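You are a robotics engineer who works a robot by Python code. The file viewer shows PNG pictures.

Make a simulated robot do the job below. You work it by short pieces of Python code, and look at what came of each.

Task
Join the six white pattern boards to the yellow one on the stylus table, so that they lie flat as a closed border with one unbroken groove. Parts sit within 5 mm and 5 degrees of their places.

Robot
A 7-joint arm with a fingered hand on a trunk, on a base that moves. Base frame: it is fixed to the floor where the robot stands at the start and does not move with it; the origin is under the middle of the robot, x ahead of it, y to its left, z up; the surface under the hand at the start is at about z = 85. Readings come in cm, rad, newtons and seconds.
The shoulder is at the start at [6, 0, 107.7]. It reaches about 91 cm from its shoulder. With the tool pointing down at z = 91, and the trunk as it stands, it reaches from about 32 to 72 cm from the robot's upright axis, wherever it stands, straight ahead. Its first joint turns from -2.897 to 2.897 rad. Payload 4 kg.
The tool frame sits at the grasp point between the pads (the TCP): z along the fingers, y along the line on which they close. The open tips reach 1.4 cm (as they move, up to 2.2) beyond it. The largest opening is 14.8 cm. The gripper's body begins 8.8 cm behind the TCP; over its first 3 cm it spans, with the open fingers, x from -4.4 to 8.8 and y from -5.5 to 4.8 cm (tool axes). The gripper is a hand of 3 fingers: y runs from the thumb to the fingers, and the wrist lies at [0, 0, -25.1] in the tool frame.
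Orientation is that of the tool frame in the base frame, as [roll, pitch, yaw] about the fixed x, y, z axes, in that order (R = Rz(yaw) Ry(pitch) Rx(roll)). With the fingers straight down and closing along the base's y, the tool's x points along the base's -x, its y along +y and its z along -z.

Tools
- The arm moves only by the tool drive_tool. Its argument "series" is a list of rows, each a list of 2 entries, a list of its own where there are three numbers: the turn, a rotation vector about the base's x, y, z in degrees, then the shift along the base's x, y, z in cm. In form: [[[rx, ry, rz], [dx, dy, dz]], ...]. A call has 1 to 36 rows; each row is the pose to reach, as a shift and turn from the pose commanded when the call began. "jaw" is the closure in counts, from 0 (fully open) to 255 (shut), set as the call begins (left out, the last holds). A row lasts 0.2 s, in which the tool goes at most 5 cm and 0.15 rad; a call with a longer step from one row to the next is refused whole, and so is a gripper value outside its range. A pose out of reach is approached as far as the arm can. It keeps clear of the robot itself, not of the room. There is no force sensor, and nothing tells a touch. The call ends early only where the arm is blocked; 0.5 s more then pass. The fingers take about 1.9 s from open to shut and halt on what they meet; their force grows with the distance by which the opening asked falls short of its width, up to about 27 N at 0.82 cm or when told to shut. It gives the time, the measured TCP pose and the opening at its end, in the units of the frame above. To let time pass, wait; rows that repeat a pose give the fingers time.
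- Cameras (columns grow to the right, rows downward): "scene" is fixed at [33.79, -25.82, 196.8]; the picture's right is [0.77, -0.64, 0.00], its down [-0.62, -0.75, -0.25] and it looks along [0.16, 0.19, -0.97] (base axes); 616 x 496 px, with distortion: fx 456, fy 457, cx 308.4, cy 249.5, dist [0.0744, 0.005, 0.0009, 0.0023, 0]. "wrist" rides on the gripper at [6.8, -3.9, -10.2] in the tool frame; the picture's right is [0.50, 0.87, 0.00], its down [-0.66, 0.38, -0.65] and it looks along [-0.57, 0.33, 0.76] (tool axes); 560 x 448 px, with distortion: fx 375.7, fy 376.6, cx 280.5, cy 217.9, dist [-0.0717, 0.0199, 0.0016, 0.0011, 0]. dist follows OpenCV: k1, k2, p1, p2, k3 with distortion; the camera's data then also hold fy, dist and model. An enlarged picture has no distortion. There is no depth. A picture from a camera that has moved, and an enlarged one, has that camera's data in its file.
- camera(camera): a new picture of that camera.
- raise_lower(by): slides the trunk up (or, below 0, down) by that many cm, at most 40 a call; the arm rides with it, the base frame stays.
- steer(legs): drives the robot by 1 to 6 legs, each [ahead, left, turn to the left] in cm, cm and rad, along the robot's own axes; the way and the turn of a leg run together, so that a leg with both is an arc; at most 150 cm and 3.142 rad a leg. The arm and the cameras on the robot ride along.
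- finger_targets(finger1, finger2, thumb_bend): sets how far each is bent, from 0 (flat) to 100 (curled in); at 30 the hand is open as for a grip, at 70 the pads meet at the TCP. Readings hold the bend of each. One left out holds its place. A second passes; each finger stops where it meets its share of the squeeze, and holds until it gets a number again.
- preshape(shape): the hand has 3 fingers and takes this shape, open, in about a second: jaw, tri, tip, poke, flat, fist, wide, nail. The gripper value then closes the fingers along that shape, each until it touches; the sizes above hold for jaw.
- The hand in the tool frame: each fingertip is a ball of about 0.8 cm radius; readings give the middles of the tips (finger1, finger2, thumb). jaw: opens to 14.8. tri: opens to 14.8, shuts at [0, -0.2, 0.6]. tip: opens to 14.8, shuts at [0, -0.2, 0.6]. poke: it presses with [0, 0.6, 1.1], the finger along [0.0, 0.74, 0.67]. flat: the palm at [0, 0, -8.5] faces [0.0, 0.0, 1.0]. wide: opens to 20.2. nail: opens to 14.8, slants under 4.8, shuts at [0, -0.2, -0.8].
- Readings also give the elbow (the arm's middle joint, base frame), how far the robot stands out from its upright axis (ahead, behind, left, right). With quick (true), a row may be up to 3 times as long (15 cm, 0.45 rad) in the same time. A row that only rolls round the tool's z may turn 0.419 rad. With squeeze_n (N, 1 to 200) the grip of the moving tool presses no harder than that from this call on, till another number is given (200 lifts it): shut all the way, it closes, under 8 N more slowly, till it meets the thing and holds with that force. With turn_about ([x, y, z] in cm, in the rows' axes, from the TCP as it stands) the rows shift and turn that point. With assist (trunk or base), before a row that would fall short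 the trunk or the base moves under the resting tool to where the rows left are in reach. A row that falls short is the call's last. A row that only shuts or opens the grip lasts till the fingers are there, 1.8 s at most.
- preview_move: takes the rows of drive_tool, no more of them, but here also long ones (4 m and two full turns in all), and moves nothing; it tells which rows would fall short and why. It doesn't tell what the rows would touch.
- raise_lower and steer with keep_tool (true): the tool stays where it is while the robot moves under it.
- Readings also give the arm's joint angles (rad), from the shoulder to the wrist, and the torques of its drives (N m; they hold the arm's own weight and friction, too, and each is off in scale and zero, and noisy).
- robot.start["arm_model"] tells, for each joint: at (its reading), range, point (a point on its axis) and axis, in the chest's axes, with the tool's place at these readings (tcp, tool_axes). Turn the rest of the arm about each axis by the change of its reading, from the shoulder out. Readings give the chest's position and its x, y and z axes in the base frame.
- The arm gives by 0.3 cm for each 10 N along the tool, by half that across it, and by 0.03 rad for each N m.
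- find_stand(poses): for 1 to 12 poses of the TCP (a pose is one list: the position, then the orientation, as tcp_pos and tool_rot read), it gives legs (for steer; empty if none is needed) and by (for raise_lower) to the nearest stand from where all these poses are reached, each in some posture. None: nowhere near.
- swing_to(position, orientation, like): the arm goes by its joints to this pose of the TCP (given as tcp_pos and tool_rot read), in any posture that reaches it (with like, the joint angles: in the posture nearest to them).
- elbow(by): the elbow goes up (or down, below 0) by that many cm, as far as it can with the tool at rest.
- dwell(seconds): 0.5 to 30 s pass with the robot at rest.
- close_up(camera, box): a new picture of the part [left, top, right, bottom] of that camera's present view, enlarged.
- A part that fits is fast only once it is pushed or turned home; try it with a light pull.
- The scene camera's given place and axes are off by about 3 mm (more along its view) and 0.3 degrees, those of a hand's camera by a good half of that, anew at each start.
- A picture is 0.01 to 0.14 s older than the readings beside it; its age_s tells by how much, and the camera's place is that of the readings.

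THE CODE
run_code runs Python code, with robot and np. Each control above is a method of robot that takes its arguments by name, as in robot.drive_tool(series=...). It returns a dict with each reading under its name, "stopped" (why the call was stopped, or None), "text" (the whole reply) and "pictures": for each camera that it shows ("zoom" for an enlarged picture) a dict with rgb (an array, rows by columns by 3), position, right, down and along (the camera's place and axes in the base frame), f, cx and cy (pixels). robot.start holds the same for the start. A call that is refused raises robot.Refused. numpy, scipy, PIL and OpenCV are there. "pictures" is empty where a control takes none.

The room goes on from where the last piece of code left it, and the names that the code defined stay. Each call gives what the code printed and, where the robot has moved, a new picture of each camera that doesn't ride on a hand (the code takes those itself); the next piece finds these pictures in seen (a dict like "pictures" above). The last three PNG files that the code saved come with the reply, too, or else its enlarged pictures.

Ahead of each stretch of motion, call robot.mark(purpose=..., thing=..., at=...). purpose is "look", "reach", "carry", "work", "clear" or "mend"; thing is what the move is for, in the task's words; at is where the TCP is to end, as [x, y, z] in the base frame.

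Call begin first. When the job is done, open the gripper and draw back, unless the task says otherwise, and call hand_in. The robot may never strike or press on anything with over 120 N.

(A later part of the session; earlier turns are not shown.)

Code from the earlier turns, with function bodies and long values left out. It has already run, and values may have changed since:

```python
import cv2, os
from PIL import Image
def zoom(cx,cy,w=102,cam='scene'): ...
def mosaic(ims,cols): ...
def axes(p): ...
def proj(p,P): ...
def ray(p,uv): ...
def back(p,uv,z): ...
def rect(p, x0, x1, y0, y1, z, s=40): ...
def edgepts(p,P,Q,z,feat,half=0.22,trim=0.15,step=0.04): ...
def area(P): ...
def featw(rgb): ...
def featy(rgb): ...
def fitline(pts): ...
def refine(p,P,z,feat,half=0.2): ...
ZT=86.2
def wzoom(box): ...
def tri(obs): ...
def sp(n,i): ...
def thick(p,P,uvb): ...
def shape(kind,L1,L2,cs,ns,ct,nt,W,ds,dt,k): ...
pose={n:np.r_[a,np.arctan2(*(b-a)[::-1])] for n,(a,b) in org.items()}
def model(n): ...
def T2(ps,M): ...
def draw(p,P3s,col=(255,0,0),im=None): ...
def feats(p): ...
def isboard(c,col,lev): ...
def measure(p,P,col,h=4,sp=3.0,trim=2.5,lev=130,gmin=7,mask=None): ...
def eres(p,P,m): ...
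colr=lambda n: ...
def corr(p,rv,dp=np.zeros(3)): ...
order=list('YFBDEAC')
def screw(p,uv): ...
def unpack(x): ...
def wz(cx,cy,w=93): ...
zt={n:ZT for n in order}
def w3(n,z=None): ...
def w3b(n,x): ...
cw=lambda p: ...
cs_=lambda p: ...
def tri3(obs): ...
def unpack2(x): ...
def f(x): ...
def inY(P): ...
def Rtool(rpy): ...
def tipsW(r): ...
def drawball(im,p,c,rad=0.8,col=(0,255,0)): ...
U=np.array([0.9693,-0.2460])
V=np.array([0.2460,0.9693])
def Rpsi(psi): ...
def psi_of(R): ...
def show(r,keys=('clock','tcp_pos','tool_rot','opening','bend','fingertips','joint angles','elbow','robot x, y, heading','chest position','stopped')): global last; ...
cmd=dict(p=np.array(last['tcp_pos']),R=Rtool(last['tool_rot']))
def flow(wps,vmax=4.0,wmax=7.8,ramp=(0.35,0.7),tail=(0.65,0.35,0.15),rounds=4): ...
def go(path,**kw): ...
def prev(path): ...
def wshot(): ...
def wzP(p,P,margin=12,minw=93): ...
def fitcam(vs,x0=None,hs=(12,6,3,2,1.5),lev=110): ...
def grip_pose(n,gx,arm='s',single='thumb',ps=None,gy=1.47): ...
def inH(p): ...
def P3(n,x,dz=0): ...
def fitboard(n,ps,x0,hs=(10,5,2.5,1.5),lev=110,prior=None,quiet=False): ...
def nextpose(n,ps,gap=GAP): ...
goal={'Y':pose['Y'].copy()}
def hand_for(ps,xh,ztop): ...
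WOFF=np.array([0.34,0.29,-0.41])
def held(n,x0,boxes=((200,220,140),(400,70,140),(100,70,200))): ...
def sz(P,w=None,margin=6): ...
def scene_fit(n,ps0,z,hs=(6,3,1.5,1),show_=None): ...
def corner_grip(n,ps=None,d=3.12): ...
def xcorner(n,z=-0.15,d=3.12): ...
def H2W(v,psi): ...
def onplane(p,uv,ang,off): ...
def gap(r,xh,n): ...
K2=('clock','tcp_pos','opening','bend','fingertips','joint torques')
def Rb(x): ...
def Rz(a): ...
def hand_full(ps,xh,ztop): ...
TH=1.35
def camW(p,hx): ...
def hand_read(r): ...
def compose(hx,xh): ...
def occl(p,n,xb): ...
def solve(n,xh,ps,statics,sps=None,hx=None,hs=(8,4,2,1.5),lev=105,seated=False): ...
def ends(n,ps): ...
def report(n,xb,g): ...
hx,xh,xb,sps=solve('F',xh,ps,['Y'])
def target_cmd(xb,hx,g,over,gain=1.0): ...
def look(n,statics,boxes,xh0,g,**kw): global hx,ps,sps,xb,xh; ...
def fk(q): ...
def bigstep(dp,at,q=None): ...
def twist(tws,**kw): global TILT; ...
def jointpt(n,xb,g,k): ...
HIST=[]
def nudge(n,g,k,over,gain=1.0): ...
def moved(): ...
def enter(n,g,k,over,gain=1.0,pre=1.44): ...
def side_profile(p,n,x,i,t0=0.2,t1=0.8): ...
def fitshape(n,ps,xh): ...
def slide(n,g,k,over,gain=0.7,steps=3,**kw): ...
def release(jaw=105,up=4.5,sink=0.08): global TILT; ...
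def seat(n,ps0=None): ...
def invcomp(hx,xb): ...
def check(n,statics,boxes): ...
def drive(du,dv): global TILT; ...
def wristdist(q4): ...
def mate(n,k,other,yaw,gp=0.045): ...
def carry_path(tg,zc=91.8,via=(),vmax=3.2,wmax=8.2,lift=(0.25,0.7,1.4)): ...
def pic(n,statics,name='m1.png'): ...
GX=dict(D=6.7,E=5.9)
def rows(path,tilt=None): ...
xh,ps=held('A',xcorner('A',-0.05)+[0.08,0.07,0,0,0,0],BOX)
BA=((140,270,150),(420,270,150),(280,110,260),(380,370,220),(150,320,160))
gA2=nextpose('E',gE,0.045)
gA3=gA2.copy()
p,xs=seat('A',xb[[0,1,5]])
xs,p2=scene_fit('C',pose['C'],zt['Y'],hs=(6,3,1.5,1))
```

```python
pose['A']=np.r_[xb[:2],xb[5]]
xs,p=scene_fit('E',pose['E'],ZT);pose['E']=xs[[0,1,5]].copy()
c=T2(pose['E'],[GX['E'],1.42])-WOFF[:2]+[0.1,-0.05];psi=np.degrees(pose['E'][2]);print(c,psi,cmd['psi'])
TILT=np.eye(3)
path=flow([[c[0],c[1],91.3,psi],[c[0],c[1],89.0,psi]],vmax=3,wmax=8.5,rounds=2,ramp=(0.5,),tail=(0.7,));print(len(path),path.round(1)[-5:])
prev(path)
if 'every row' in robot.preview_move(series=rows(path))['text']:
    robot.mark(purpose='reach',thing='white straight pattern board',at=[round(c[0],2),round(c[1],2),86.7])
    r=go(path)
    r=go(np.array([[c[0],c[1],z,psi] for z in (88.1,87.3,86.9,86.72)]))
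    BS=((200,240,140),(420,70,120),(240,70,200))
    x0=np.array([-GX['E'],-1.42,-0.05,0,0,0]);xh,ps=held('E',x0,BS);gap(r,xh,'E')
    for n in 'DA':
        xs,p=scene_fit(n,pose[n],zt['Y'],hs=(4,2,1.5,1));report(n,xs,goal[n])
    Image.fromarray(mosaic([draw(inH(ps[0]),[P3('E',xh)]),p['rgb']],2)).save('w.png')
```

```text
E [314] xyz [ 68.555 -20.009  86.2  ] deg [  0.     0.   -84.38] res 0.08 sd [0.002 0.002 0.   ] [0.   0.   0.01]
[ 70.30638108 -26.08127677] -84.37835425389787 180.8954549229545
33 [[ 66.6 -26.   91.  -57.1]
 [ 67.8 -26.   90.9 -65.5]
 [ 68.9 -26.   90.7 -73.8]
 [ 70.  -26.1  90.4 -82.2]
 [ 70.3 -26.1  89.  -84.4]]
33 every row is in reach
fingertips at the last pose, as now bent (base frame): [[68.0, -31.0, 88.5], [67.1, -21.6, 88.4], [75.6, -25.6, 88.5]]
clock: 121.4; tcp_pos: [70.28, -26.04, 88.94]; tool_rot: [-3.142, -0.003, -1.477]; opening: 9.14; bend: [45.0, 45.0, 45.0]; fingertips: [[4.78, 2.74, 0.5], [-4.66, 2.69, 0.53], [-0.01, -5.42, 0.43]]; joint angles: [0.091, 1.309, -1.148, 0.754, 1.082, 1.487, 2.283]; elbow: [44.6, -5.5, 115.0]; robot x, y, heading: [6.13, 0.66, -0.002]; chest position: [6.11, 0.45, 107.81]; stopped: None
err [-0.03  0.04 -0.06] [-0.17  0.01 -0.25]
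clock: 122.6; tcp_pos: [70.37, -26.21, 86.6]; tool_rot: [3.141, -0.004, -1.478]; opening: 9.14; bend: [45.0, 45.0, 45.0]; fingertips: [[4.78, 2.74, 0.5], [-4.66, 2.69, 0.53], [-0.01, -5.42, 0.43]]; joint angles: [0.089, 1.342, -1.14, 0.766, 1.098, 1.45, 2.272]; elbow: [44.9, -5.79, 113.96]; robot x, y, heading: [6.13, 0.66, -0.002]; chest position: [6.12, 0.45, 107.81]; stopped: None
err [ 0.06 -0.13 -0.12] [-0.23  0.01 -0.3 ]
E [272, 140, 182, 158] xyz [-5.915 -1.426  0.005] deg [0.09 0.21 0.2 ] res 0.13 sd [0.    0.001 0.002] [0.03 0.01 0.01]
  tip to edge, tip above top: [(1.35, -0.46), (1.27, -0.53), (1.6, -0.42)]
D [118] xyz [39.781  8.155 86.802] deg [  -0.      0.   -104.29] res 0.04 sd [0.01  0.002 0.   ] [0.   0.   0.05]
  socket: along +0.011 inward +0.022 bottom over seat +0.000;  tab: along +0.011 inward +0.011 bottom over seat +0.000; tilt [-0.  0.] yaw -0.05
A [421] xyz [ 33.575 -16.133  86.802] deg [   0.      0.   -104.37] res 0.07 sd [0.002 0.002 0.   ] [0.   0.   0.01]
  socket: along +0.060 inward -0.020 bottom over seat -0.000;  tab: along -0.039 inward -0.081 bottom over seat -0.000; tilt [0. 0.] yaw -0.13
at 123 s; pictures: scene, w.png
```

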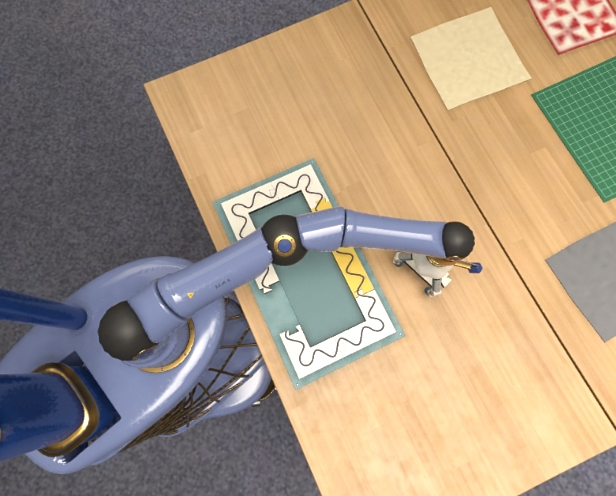

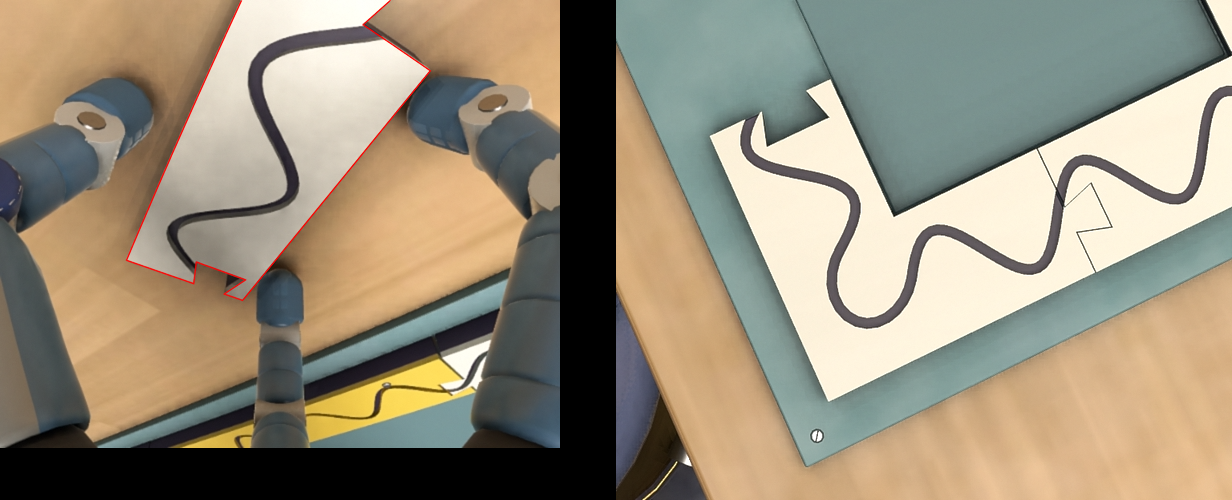

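```python
pose['A']=xs[[0,1,5]].copy()
r=robot.drive_tool(series=[[[0,0,0],[0,0,0]]],jaw=148,squeeze_n=8);show(r,K2)
xh,ps=held('E',xh,BS);gap(r,xh,'E')
def fitE():
    a=mate('E',0,'D',np.radians(255.76),0.0);b=mate('E',1,'A',np.radians(255.76),0.0);e=ends('E',a)
    s=T2(a,e[0]);t=T2(b,e[1]);tot=np.linalg.norm(t-s)-np.linalg.norm(e[1]-e[0])
    yaw=np.arctan2(*(t-s)[::-1])-np.arctan2(*(e[1]-e[0])[::-1]);m=(s+t)/2
    print('total gap',round(tot,3),'yaw',round(np.degrees(yaw)%360,2));return np.r_[m-T2([0,0,yaw],e.mean(0)),yaw]
gE=fitE()
tg,TILT=hand_full(gE,xh,88.6);tg[:2]+=[0.15,-0.1];print(tg)
path=carry_path(tg,zc=91.5,vmax=3.2);print(path.round(1));prev(path)
Image.fromarray(draw(inH(ps[0]),[P3('E',xh)])).save('w2.png')
```

```text
clock: 123.9; tcp_pos: [70.38, -26.22, 86.63]; opening: 6.49; bend: [54.0, 54.0, 51.0]; fingertips: [[3.1, 2.01, 0.51], [-3.07, 2.08, 0.53], [0.06, -4.29, 0.66]]; joint torques: [0.23, -20.6, -4.67, -2.93, -0.04, 0.13, 0.02]
E [224, 143, 174, 130] xyz [-5.936 -1.421 -0.013] deg [-0.04  0.23  0.02] res 0.1 sd [0.    0.001 0.002] [0.03 0.01 0.  ]
  tip to edge, tip above top: [(0.59, -0.46), (0.66, -0.51), (0.49, -0.62)]
total gap 0.102 yaw 255.53
[  36.19863452  -11.27128152   89.04773356 -104.49026368]
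[[  70.3  -26.1   87.   -84.4]
 [  70.3  -26.1   87.4  -84.4]
 [  70.3  -26.1   88.1  -84.4]
 [  69.7  -25.8   89.4  -84.7]
 [  67.8  -25.    90.6  -85.9]
 [  64.9  -23.7   91.1  -87.6]
 [  62.   -22.5   91.3  -89.3]
 [  59.1  -21.2   91.4  -91. ]
 [  56.2  -20.    91.5  -92.8]
 [  53.3  -18.7   91.5  -94.5]
 [  50.4  -17.4   91.5  -96.2]
 [  47.5  -16.2   91.5  -98. ]
 [  44.6  -14.9   91.4  -99.7]
 [  41.7  -13.6   91.2 -101.4]
 [  38.8  -12.4   90.9 -103.1]
 [  37.   -11.6   90.3 -104.1]
 [  36.4  -11.3   89.5 -104.4]
 [  36.2  -11.3   89.  -104.5]]
18 every row is in reach
fingertips at the last pose, as now bent (base frame): [[33.3, -13.7, 88.5], [34.9, -7.7, 88.5], [40.2, -12.3, 88.4]]
at 124 s; pictures: scene, w2.png
```

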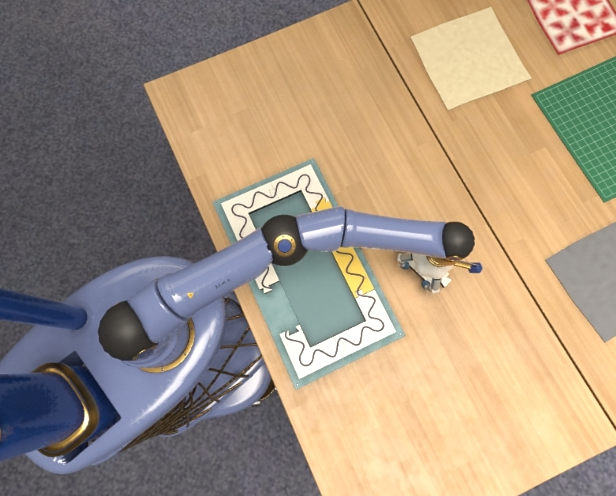

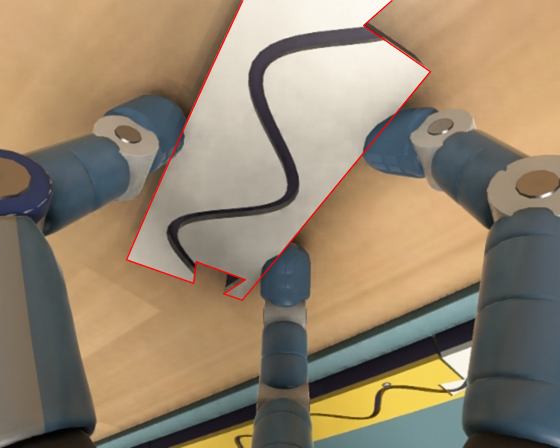

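```python
robot.mark(purpose='carry',thing='white straight pattern board',at=[round(tg[0],2),round(tg[1],2),87.3])
r=go(path)
BE=((200,250,140),(410,60,140),(240,70,200),(150,350,190))
SE=['D','B','A']
look('E',SE,BE,xh,gE);gap(r,xh,'E');pic('E',SE,'m2.png')
```

```text
clock: 127.9; tcp_pos: [36.07, -11.19, 89.02]; tool_rot: [3.137, -0.002, -1.826]; opening: 6.52; bend: [55.0, 55.0, 51.0]; fingertips: [[3.15, 1.9, 0.58], [-3.11, 1.92, 0.57], [0.05, -4.4, 0.62]]; joint angles: [-0.838, 0.892, -1.583, 2.51, 1.114, 1.045, 1.85]; elbow: [32.37, 17.52, 129.05]; robot x, y, heading: [6.13, 0.66, -0.002]; chest position: [6.12, 0.45, 107.83]; stopped: None
err [-0.13  0.08 -0.03] [ 0.19  0.26 -0.13]
E [190, 58, 180, 125, 11] xyz [-5.927 -1.241 -0.054] deg [-0.52 -0.05  0.05] res 0.1 sd [0.    0.001 0.002] [0.03 0.01 0.  ]
n [586, 97, 635] res [0.13, 0.13, 0.14] hand-read [-0.077  0.092 -0.05 ] [ 0.06  0.28 -0.07]
  socket: along -0.043 inward +0.101 bottom over seat +1.676;  tab: along -0.038 inward +0.063 bottom over seat +1.681; tilt [0.1  1.08] yaw -0.19
  tip to edge, tip above top: [(0.67, -0.54), (0.68, -0.53), (0.41, -0.52)]
at 128 s; pictures: scene, m2.png
```

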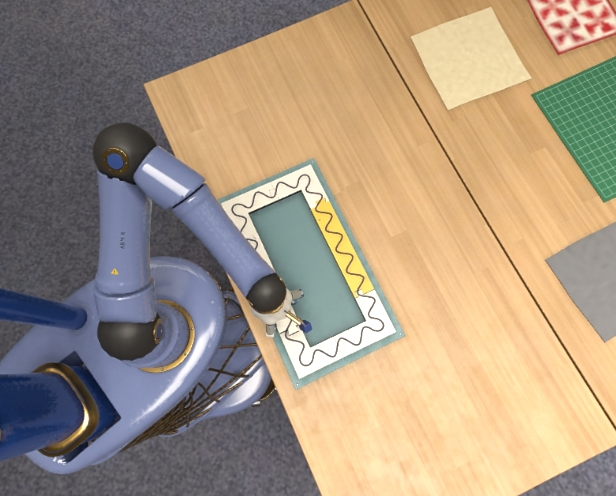

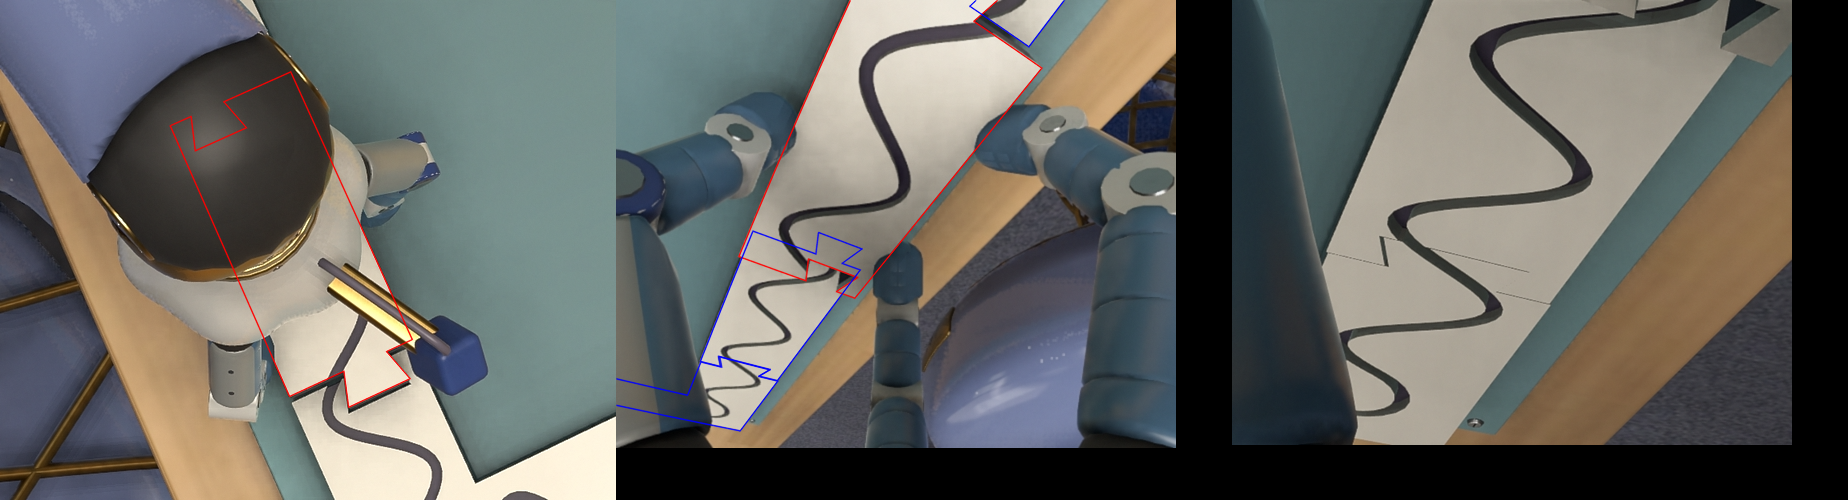

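```python
tg,TILT=target_cmd(xb,hx,gE,1.53);c0=np.r_[cmd['p'],cmd['psi']];print(tg-c0)
r=go(np.array([(c0+tg)/2,tg]))
BE=((190,230,150),(410,60,140),(240,70,200),(150,350,190),(340,200,140))
look('E',SE,BE,xh,gE);pic('E',SE,'m3.png')
```

```text
[-0.11913815 -0.01940451 -0.16870617  0.18604131]
clock: 128.8; tcp_pos: [35.97, -11.39, 88.92]; tool_rot: [-3.127, 0.0, -1.828]; opening: 6.52; bend: [55.0, 55.0, 51.0]; fingertips: [[3.15, 1.9, 0.58], [-3.11, 1.92, 0.57], [0.05, -4.4, 0.62]]; joint angles: [-0.841, 0.883, -1.587, 2.529, 1.134, 1.028, 1.827]; elbow: [32.26, 17.41, 129.53]; robot x, y, heading: [6.13, 0.66, -0.002]; chest position: [6.11, 0.45, 107.83]; stopped: None
err [-0.11 -0.1   0.04] [ 0.13  0.25 -0.43]
E [179, 115, 180, 125, 24, 63] xyz [-5.928 -1.24  -0.05 ] deg [-0.58 -0.02  0.04] res 0.08 sd [0.    0.    0.001] [0.02 0.01 0.  ]
n [746, 105, 602] res [0.09, 0.04, 0.16] hand-read [-0.1    0.199 -0.024] [-0.21 -0.03  0.05]
  socket: along +0.078 inward +0.040 bottom over seat +1.606;  tab: along +0.083 inward +0.002 bottom over seat +1.662; tilt [-0.31 -0.28] yaw -0.19
at 129 s; pictures: scene, m3.png
```

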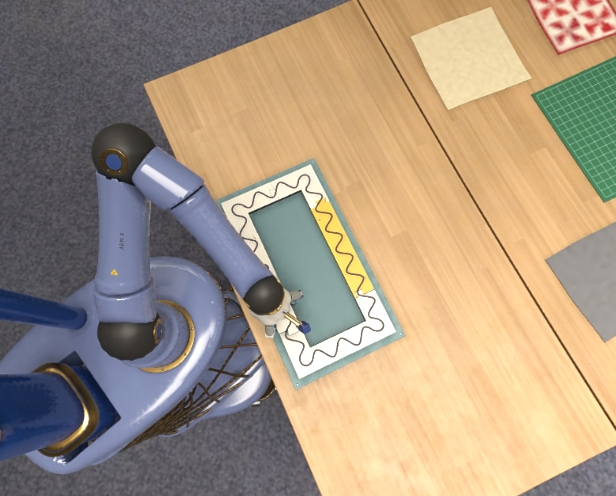

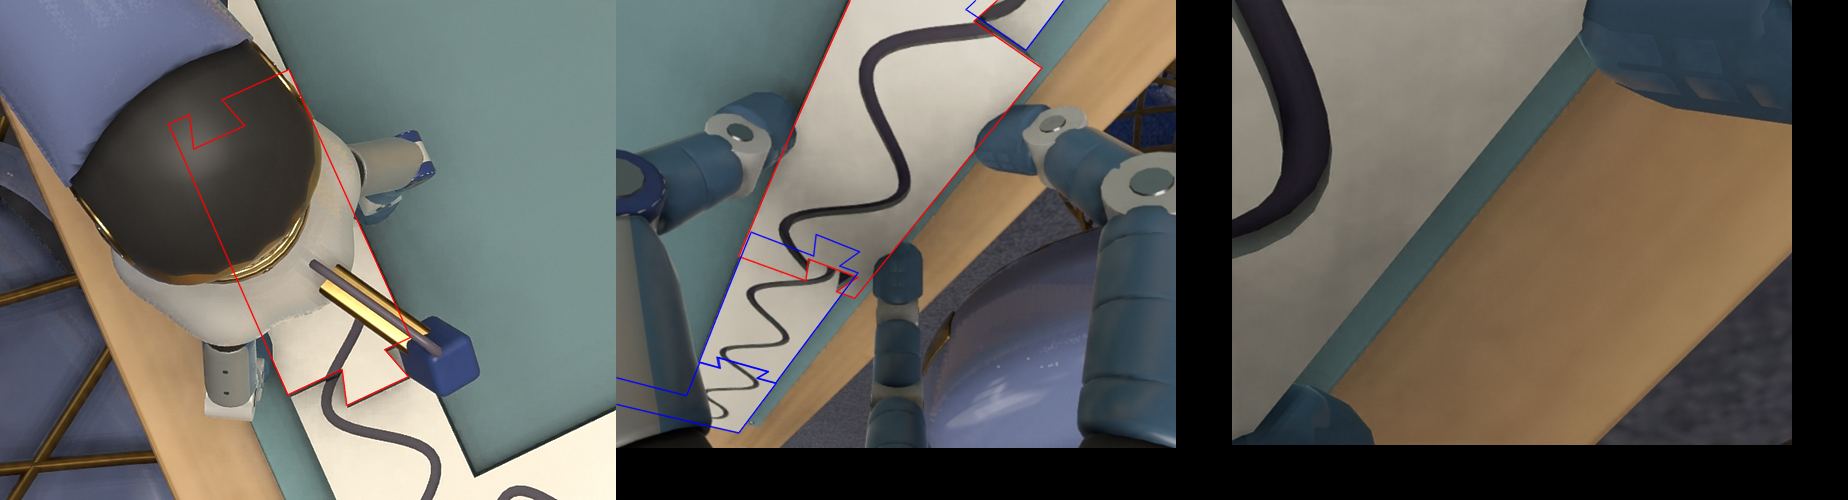

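```python
def both(over,gain=1.0,yawgain=0.0,steps=2):
    (w0,G0),(w1,G1)=jointpt('E',xb,gE,0),jointpt('E',xb,gE,1);w=(w0+w1)/2
    dp=np.r_[((G0+G1)/2-w[:2])*gain,zt['Y']-TH+over-w[2]];dy=-((xb[5]-gE[2]+np.pi)%(2*np.pi)-np.pi)*yawgain
    tw=np.r_[dp+np.cross([0,0,dy],hx[:3]-w),0,0,dy];print('dp',dp.round(3),np.degrees(dy).round(2))
    HIST.append((hx.copy(),tw));return twist([tw*[1,1,(i+1)/steps,1,1,1] for i in range(steps)])
r=both(1.47,1.0,1.0)
BE=((190,230,150),(340,200,140),(240,70,200),(150,350,190),(410,60,140))
look('E',SE,BE,xh,gE);moved();pic('E',SE,'m1.png')
```

```text
dp [ 0.     0.083 -0.164] 0.19
clock: 129.4; tcp_pos: [36.14, -11.27, 88.59]; tool_rot: [-3.127, 0.0, -1.828]; fingertips: [[3.15, 1.9, 0.58], [-3.11, 1.92, 0.57], [0.05, -4.4, 0.62]]; joint angles: [-0.84, 0.883, -1.578, 2.531, 1.141, 1.023, 1.824]; joint torques: [0.34, -8.28, -4.9, -2.96, 0.04, -0.03, -0.02]; stopped: None
E [190, 110, 77, 125, 40, 180] xyz [-5.928 -1.24  -0.051] deg [-0.59 -0.03  0.04] res 0.08 sd [0.    0.    0.001] [0.02 0.01 0.  ]
n [761, 107, 649] res [0.1, 0.1, 0.14] hand-read [-0.243  0.179  0.082] [-0.09  0.11  0.05]
  socket: along -0.027 inward +0.037 bottom over seat +1.387;  tab: along -0.022 inward -0.001 bottom over seat +1.423; tilt [-0.19 -0.12] yaw -0.19
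moved [ 0.027  0.1   -0.224] [0.12 0.14 0.  ] joint miss [ 0.0033  0.0018  0.0042 -0.0026 -0.0001  0.0023  0.0047]
at 129 s; pictures: scene, m1.png
```

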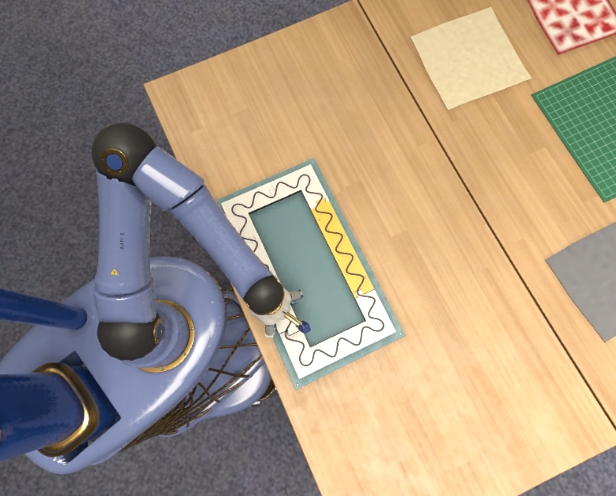

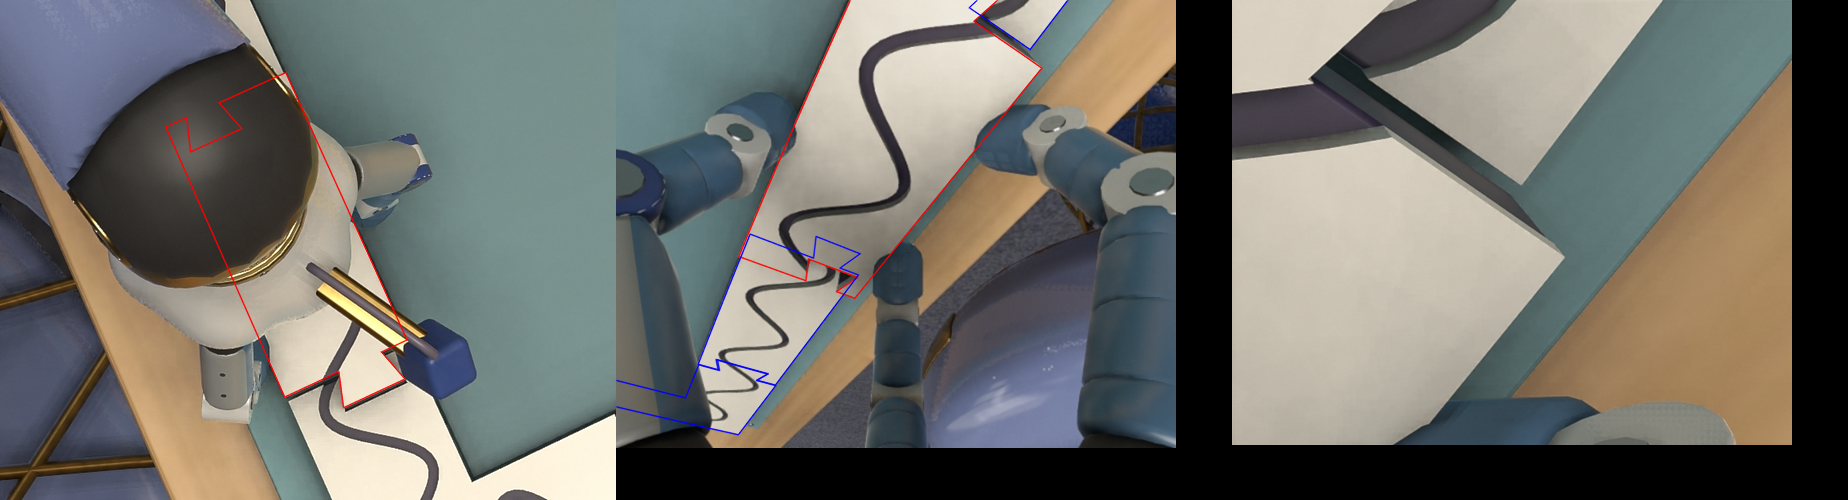

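```python
r=both(1.0,1.0,0.6,steps=4)
look('E',SE,BE,xh,gE);moved();pic('E',SE,'m2.png')
```

```text
dp [-0.023 -0.019 -0.405] 0.11
clock: 130.5; tcp_pos: [35.95, -11.18, 88.22]; tool_rot: [-3.13, -0.001, -1.82]; fingertips: [[3.15, 1.9, 0.58], [-3.11, 1.92, 0.57], [0.05, -4.4, 0.62]]; joint angles: [-0.833, 0.883, -1.56, 2.534, 1.155, 1.012, 1.81]; joint torques: [0.32, -8.28, -4.76, -2.8, 0.1, 0.0, -0.01]; stopped: None
E [206, 141, 86, 125, 6, 180] xyz [-5.927 -1.24  -0.053] deg [-0.57 -0.04  0.04] res 0.09 sd [0.    0.    0.001] [0.03 0.01 0.  ]
n [784, 104, 582] res [0.11, 0.08, 0.1] hand-read [-0.082  0.139  0.056] [-0.01  0.23  0.08]
  socket: along -0.071 inward -0.056 bottom over seat +0.989;  tab: along -0.079 inward +0.004 bottom over seat +1.014; tilt [-0.1   0.18] yaw 0.3
moved [-0.03   0.05  -0.397] [0.08 0.3  0.49] joint miss [-0.0012  0.0013  0.0012 -0.0032 -0.0061  0.003   0.0011]
at 131 s; pictures: scene, m2.png
```

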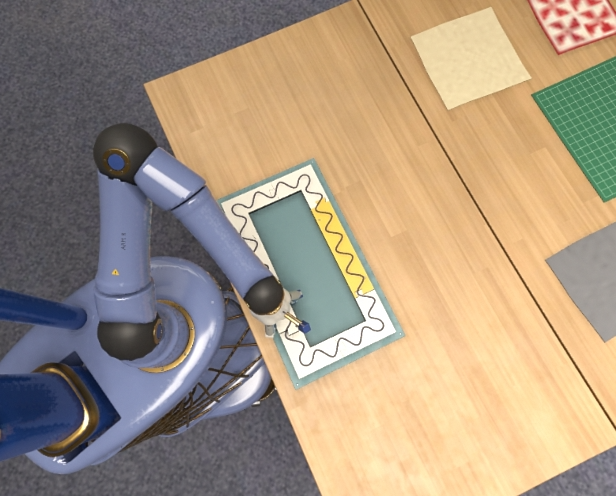

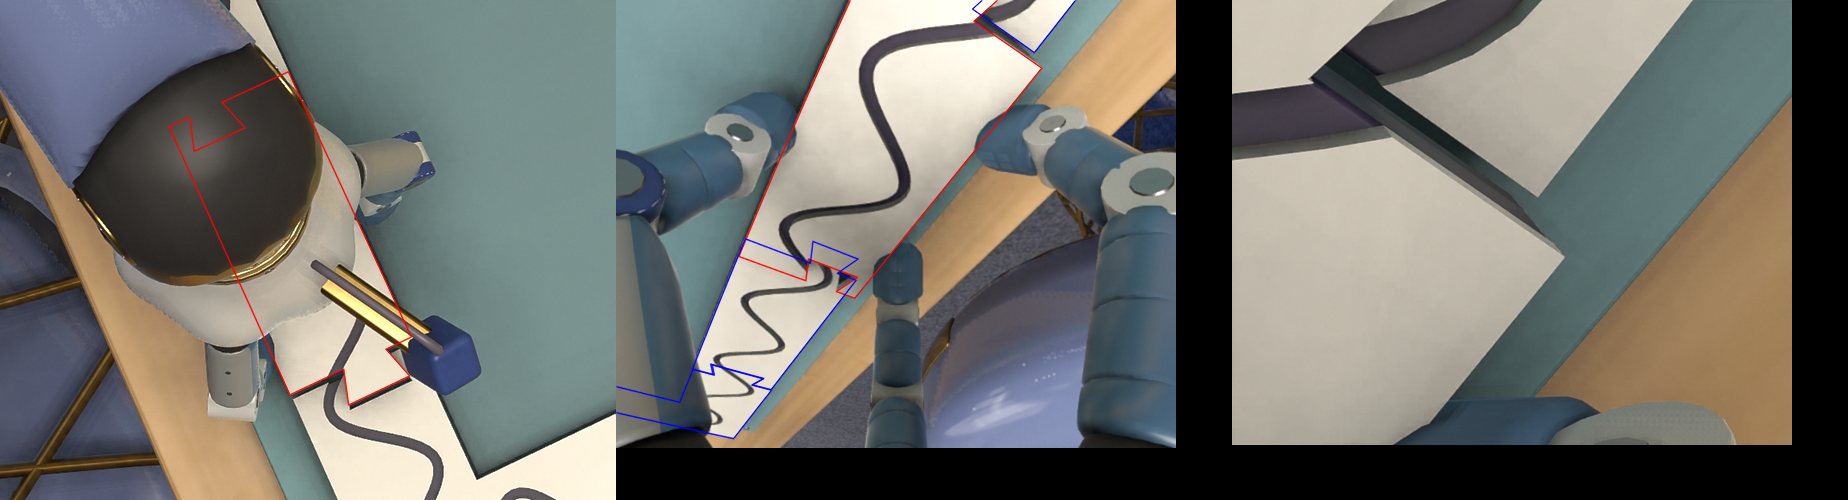

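```python
r=both(0.1,0.7,0.0,steps=4)
look('E',SE,BE,xh,gE);moved();print((P3('E',xb)[:,2]-zt['Y']).round(2));pic('E',SE,'m3.png')
```

```text
dp [ 0.004 -0.055 -0.901] -0.0
clock: 131.6; tcp_pos: [35.96, -11.24, 87.38]; tool_rot: [-3.128, -0.001, -1.819]; fingertips: [[3.15, 1.9, 0.58], [-3.11, 1.92, 0.57], [0.05, -4.4, 0.62]]; joint angles: [-0.806, 0.888, -1.518, 2.539, 1.189, 0.993, 1.787]; joint torques: [0.2, -8.55, -4.93, -3.02, 0.04, 0.0, 0.0]; stopped: None
E [177, 107, 86, 126, 10, 180] xyz [-5.928 -1.238 -0.054] deg [-0.7  -0.05  0.03] res 0.09 sd [0.    0.    0.002] [0.04 0.01 0.  ]
n [726, 102, 603] res [0.09, 0.06, 0.31] hand-read [-0.106  0.146 -0.005] [ 0.07  0.3  -0.02]
  socket: along -0.017 inward -0.052 bottom over seat +0.089;  tab: along -0.024 inward -0.001 bottom over seat +0.103; tilt [-0.04  0.24] yaw 0.25
moved [-0.014 -0.054 -0.901] [ 0.05 -0.04 -0.04] joint miss [ 0.0008 -0.0009 -0.0002  0.0008  0.0005  0.0001 -0.0011]
[0.09 0.11 0.11 0.11 0.1  0.1  0.09 0.07 0.09 0.09 0.09 0.09]
at 132 s; pictures: scene, m3.png
```

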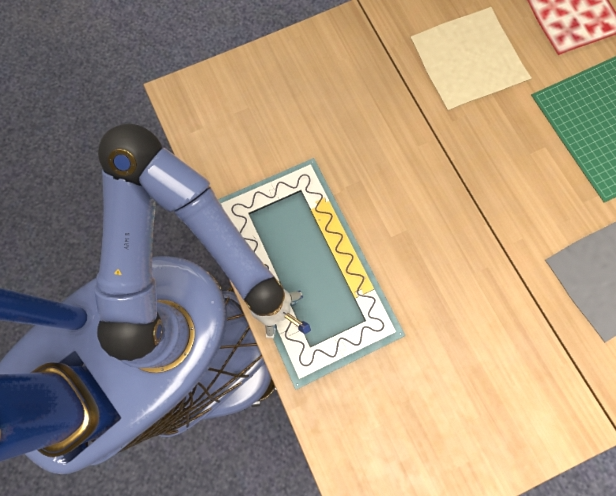

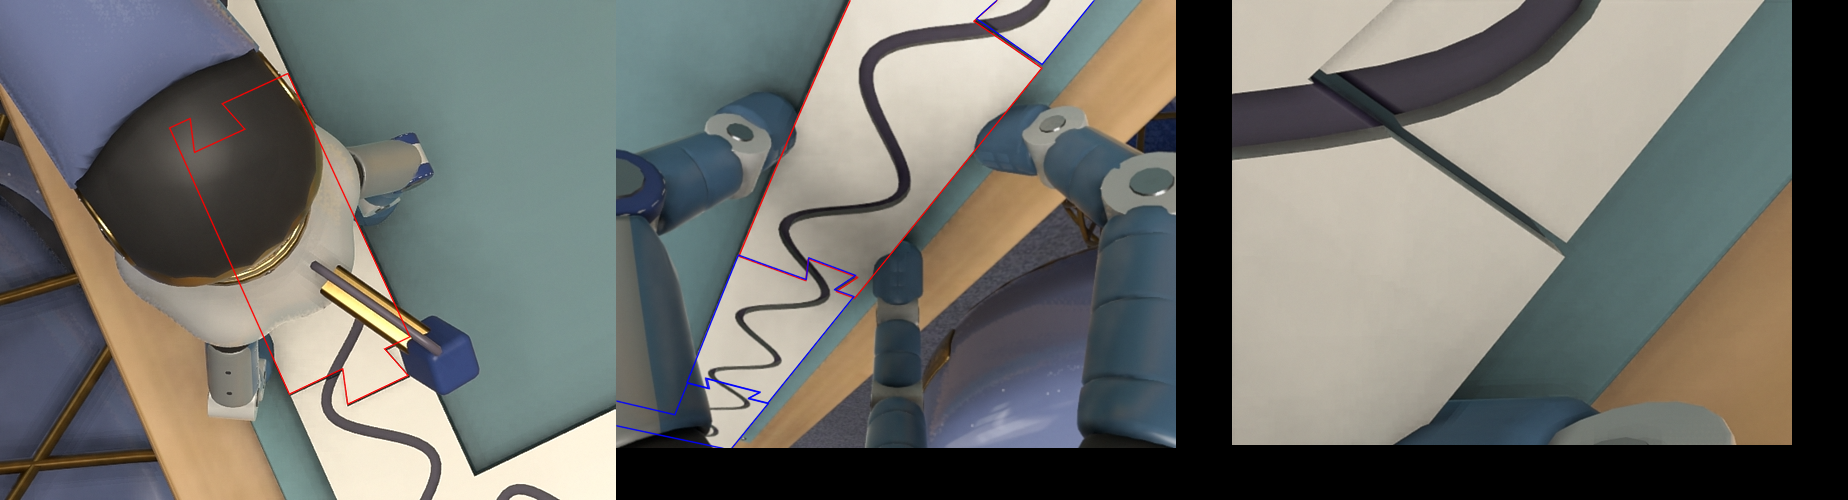

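```python
r=release(jaw=60,sink=0.05)
p,xs=seat('E',xb[[0,1,5]])
for n in 'A':
    xs,p2=scene_fit(n,pose[n],zt['Y'],hs=(4,2,1.5,1));pose[n]=xs[[0,1,5]].copy();report(n,xs,goal[n])
check('E',['D','B'],((230,180,110),(300,70,180),(190,270,170),(380,30,110)))
Image.fromarray(mosaic([p['rgb'],ps[0]['rgb'],ps[1]['rgb']],3)).save('m1.png')
```

```text
clock: 135.1; tcp_pos: [35.9, -11.21, 91.84]; tool_rot: [-3.126, -0.002, -1.818]; opening: 10.9; bend: [40.0, 40.0, 41.0]; fingertips: [[5.68, 3.19, 0.65], [-5.65, 3.17, 0.54], [-0.02, -6.52, 0.65]]; joint angles: [-0.915, 0.873, -1.721, 2.503, 1.026, 1.1, 1.876]; elbow: [30.35, 18.41, 129.92]; robot x, y, heading: [6.13, 0.66, -0.002]; chest position: [6.11, 0.46, 107.78]; stopped: None
err [-0.16  0.08 -0.07] [ 0.    0.23 -0.16]
E [106] xyz [36.485 -4.757 86.802] deg [  -0.      0.   -104.15] res 0.05 sd [0.009 0.002 0.   ] [0.   0.   0.05]
  socket: along +0.007 inward +0.005 bottom over seat +0.000;  tab: along +0.004 inward +0.022 bottom over seat +0.000; tilt [-0.  0.] yaw 0.08
A [393] xyz [ 33.582 -16.13   86.802] deg [   0.      0.   -104.39] res 0.08 sd [0.002 0.002 0.   ] [0.   0.   0.02]
  socket: along +0.057 inward -0.014 bottom over seat -0.000;  tab: along -0.036 inward -0.080 bottom over seat -0.000; tilt [0. 0.] yaw -0.15
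E [167, 287, 252, 113, 192] xyz [-5.989 -1.214 -4.664] deg [-0.91  0.23 -0.03] res 0.1 sd [0.    0.    0.001] [0.02 0.01 0.  ]
n [1012, 108, 810] res [0.12, 0.09, 0.22] hand-read [-0.096  0.086  0.041] [ 0.08 -0.   -0.04]
  socket: along -0.007 inward +0.021 bottom over seat -0.020;  tab: along -0.007 inward +0.021 bottom over seat -0.066; tilt [ 0.22 -0.02] yaw 0.0
top over Y [-0.02 -0.06 -0.06 -0.07 -0.07 -0.06 -0.06 -0.02 -0.02 -0.02 -0.02 -0.02]
at 135 s; pictures: scene, m1.png
```

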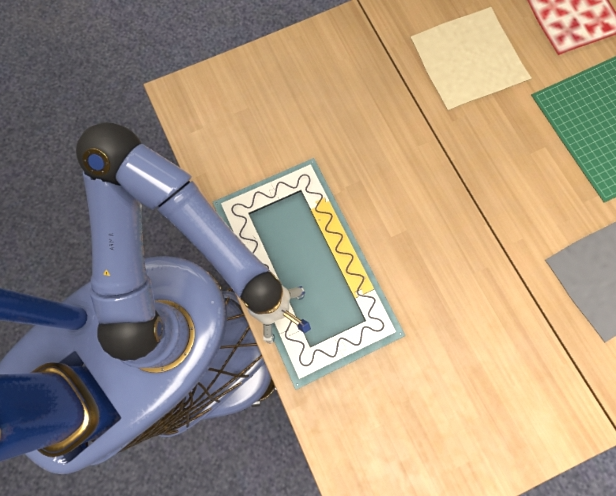

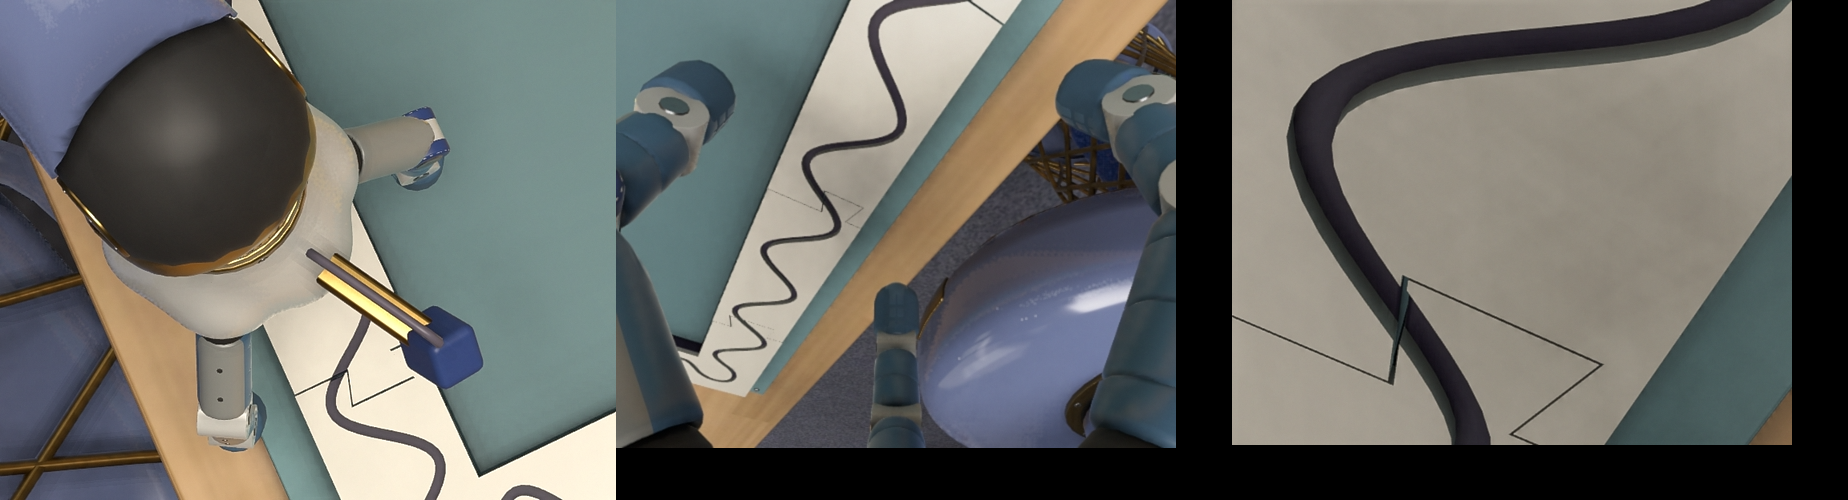

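```python
TILT=np.eye(3);p=cmd['p'];p0=cmd['psi']
path=flow([[p[0]+2,p[1]+2,100,p0+5],[43,8,106,p0+40],[40,24,107,p0+66]],vmax=4,wmax=8)
t=robot.preview_move(series=rows(path))['text'];print(len(path),t)
if 'every row' in t:
    robot.mark(purpose='clear',thing='pattern boards',at=[40,24,107])
    r=go(path,jaw=0)
    ims=[]
    for n in order:
        xs,pp=scene_fit(n,pose[n],zt['Y'],hs=(4,2,1.5,1));report(n,xs,goal[n]);pose[n]=xs[[0,1,5]].copy()
    za=cs_(zoom(308,275,290));Image.fromarray(za['rgb']).resize((1232,1000),Image.LANCZOS).save('final.png')
    for n in order:
        P=np.r_[T2(pose[n],[0.5,2.6]),zt['Y']];pp=sz(P[None],102);ims.append(cv2.resize(pp['rgb'][150:350,208:408],None,fx=2,fy=2,interpolation=cv2.INTER_CUBIC))
    Image.fromarray(mosaic(ims,4)).save('joints.png')
```

```text
14 every row is in reach
fingertips at the last pose, as now bent (base frame): [[42.3, 18.0, 106.4], [33.6, 25.0, 106.4], [44.0, 29.1, 106.4]]
clock: 138.4; tcp_pos: [39.85, 24.04, 106.9]; tool_rot: [3.139, -0.002, -0.666]; opening: 14.78; bend: [30.0, 30.0, 30.0]; fingertips: [[7.09, 4.08, 0.58], [-7.08, 4.06, 0.63], [0.04, -8.17, 0.62]]; joint angles: [-1.84, 1.007, -1.929, 1.92, 0.915, 1.667, 2.021]; elbow: [7.94, 28.0, 126.84]; robot x, y, heading: [6.13, 0.66, -0.002]; chest position: [6.1, 0.46, 107.78]; stopped: None
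err [-0.15  0.04 -0.1 ] [-0.19  0.   -0.15]
Y [332] xyz [ 58.104 -22.273  86.802] deg [ 0.   -0.   75.78] res 0.07 sd [0.002 0.003 0.   ] [0.   0.   0.01]
  socket: along +0.023 inward -0.005 bottom over seat +0.000;  tab: along +0.023 inward +0.003 bottom over seat +0.000; tilt [ 0. -0.] yaw 0.02
F [356] xyz [64.316  1.987 86.802] deg [-0.   -0.   76.09] res 0.07 sd [0.002 0.002 0.   ] [0.   0.   0.02]
  socket: along -0.003 inward -0.055 bottom over seat -0.000;  tab: along -0.012 inward +0.060 bottom over seat -0.000; tilt [-0. -0.] yaw 0.33
B [396] xyz [55.894 15.542 86.802] deg [ -0.     0.   165.66] res 0.05 sd [0.002 0.002 0.   ] [0.   0.   0.01]
  socket: along +0.017 inward +0.030 bottom over seat -0.000;  tab: along +0.010 inward -0.033 bottom over seat +0.000; tilt [-0.  0.] yaw -0.1
D [307] xyz [39.77   8.196 86.802] deg [  -0.      0.   -104.26] res 0.05 sd [0.002 0.002 0.   ] [0.   0.   0.01]
  socket: along -0.027 inward +0.002 bottom over seat -0.000;  tab: along -0.027 inward -0.003 bottom over seat +0.000; tilt [-0.  0.] yaw -0.02
E [305] xyz [36.489 -4.764 86.802] deg [  -0.      0.   -104.18] res 0.05 sd [0.002 0.003 0.   ] [0.   0.   0.02]
  socket: along +0.013 inward +0.010 bottom over seat -0.000;  tab: along +0.011 inward +0.023 bottom over seat +0.000; tilt [-0.  0.] yaw 0.06
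A [413] xyz [ 33.58  -16.133  86.802] deg [   0.      0.   -104.39] res 0.08 sd [0.002 0.002 0.   ] [0.   0.   0.02]
  socket: along +0.060 inward -0.016 bottom over seat -0.000;  tab: along -0.037 inward -0.083 bottom over seat -0.000; tilt [0. 0.] yaw -0.15
C [450] xyz [ 41.896 -29.746  86.802] deg [ -0.     0.   -14.47] res 0.08 sd [0.002 0.002 0.   ] [0.   0.   0.01]
  socket: along -0.039 inward -0.092 bottom over seat -0.000;  tab: along -0.131 inward +0.000 bottom over seat -0.000; tilt [-0.  0.] yaw -0.23
at 138 s; pictures: scene, final.png, joints.png
```

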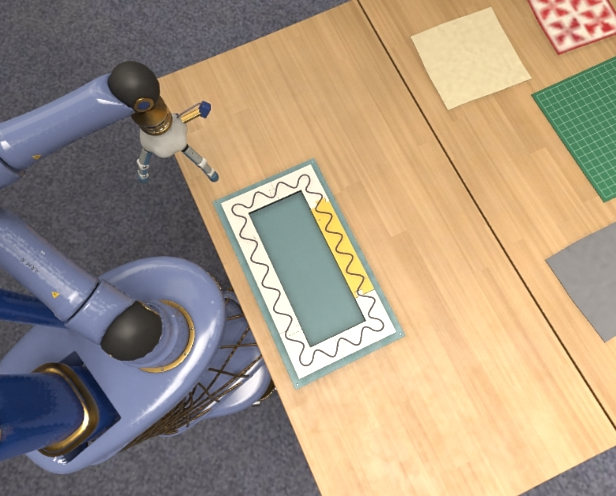

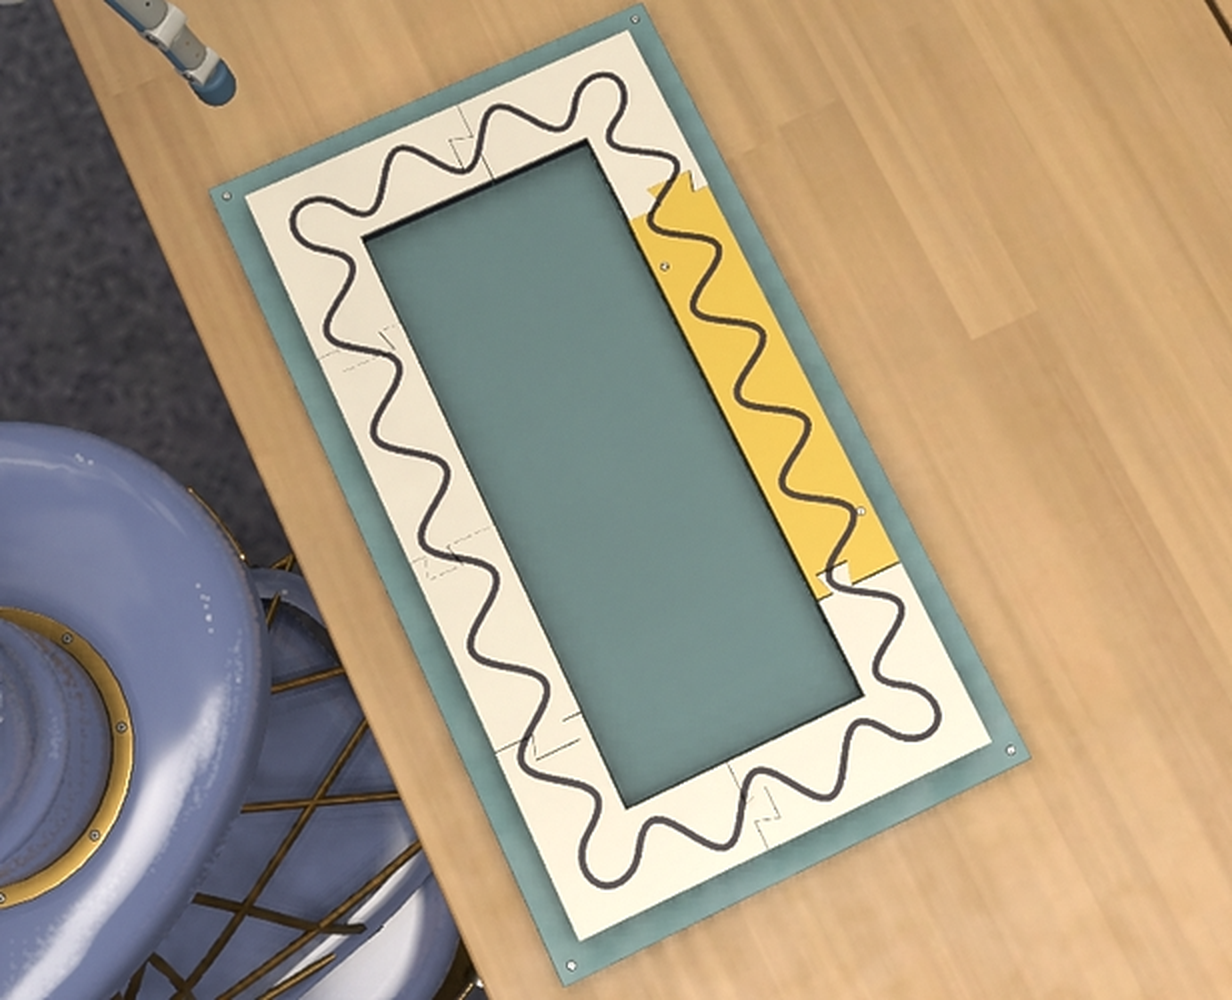

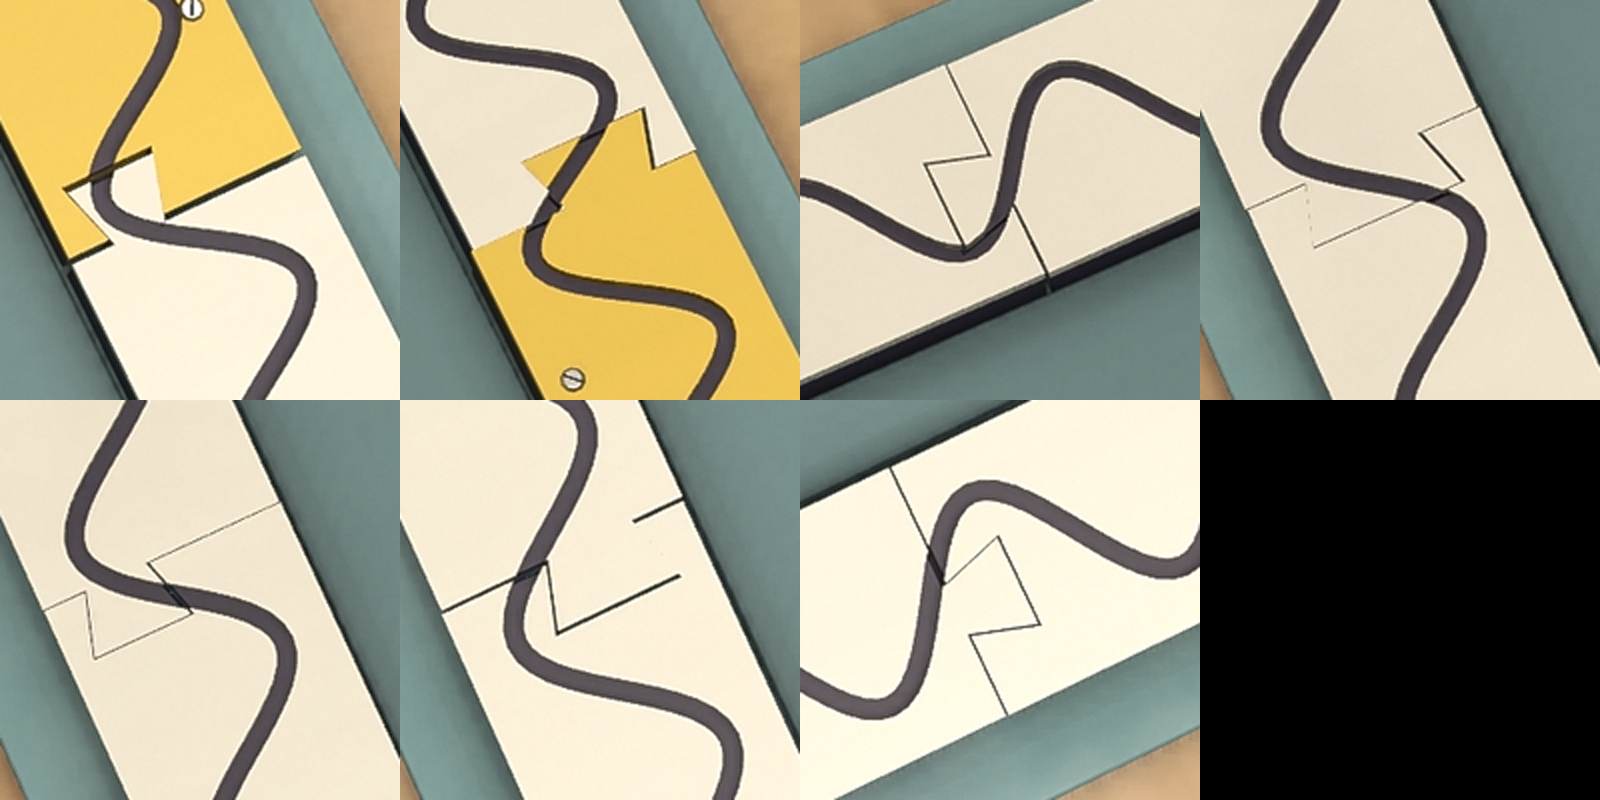

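Request:
hand_in()

```text
Handed in.
```

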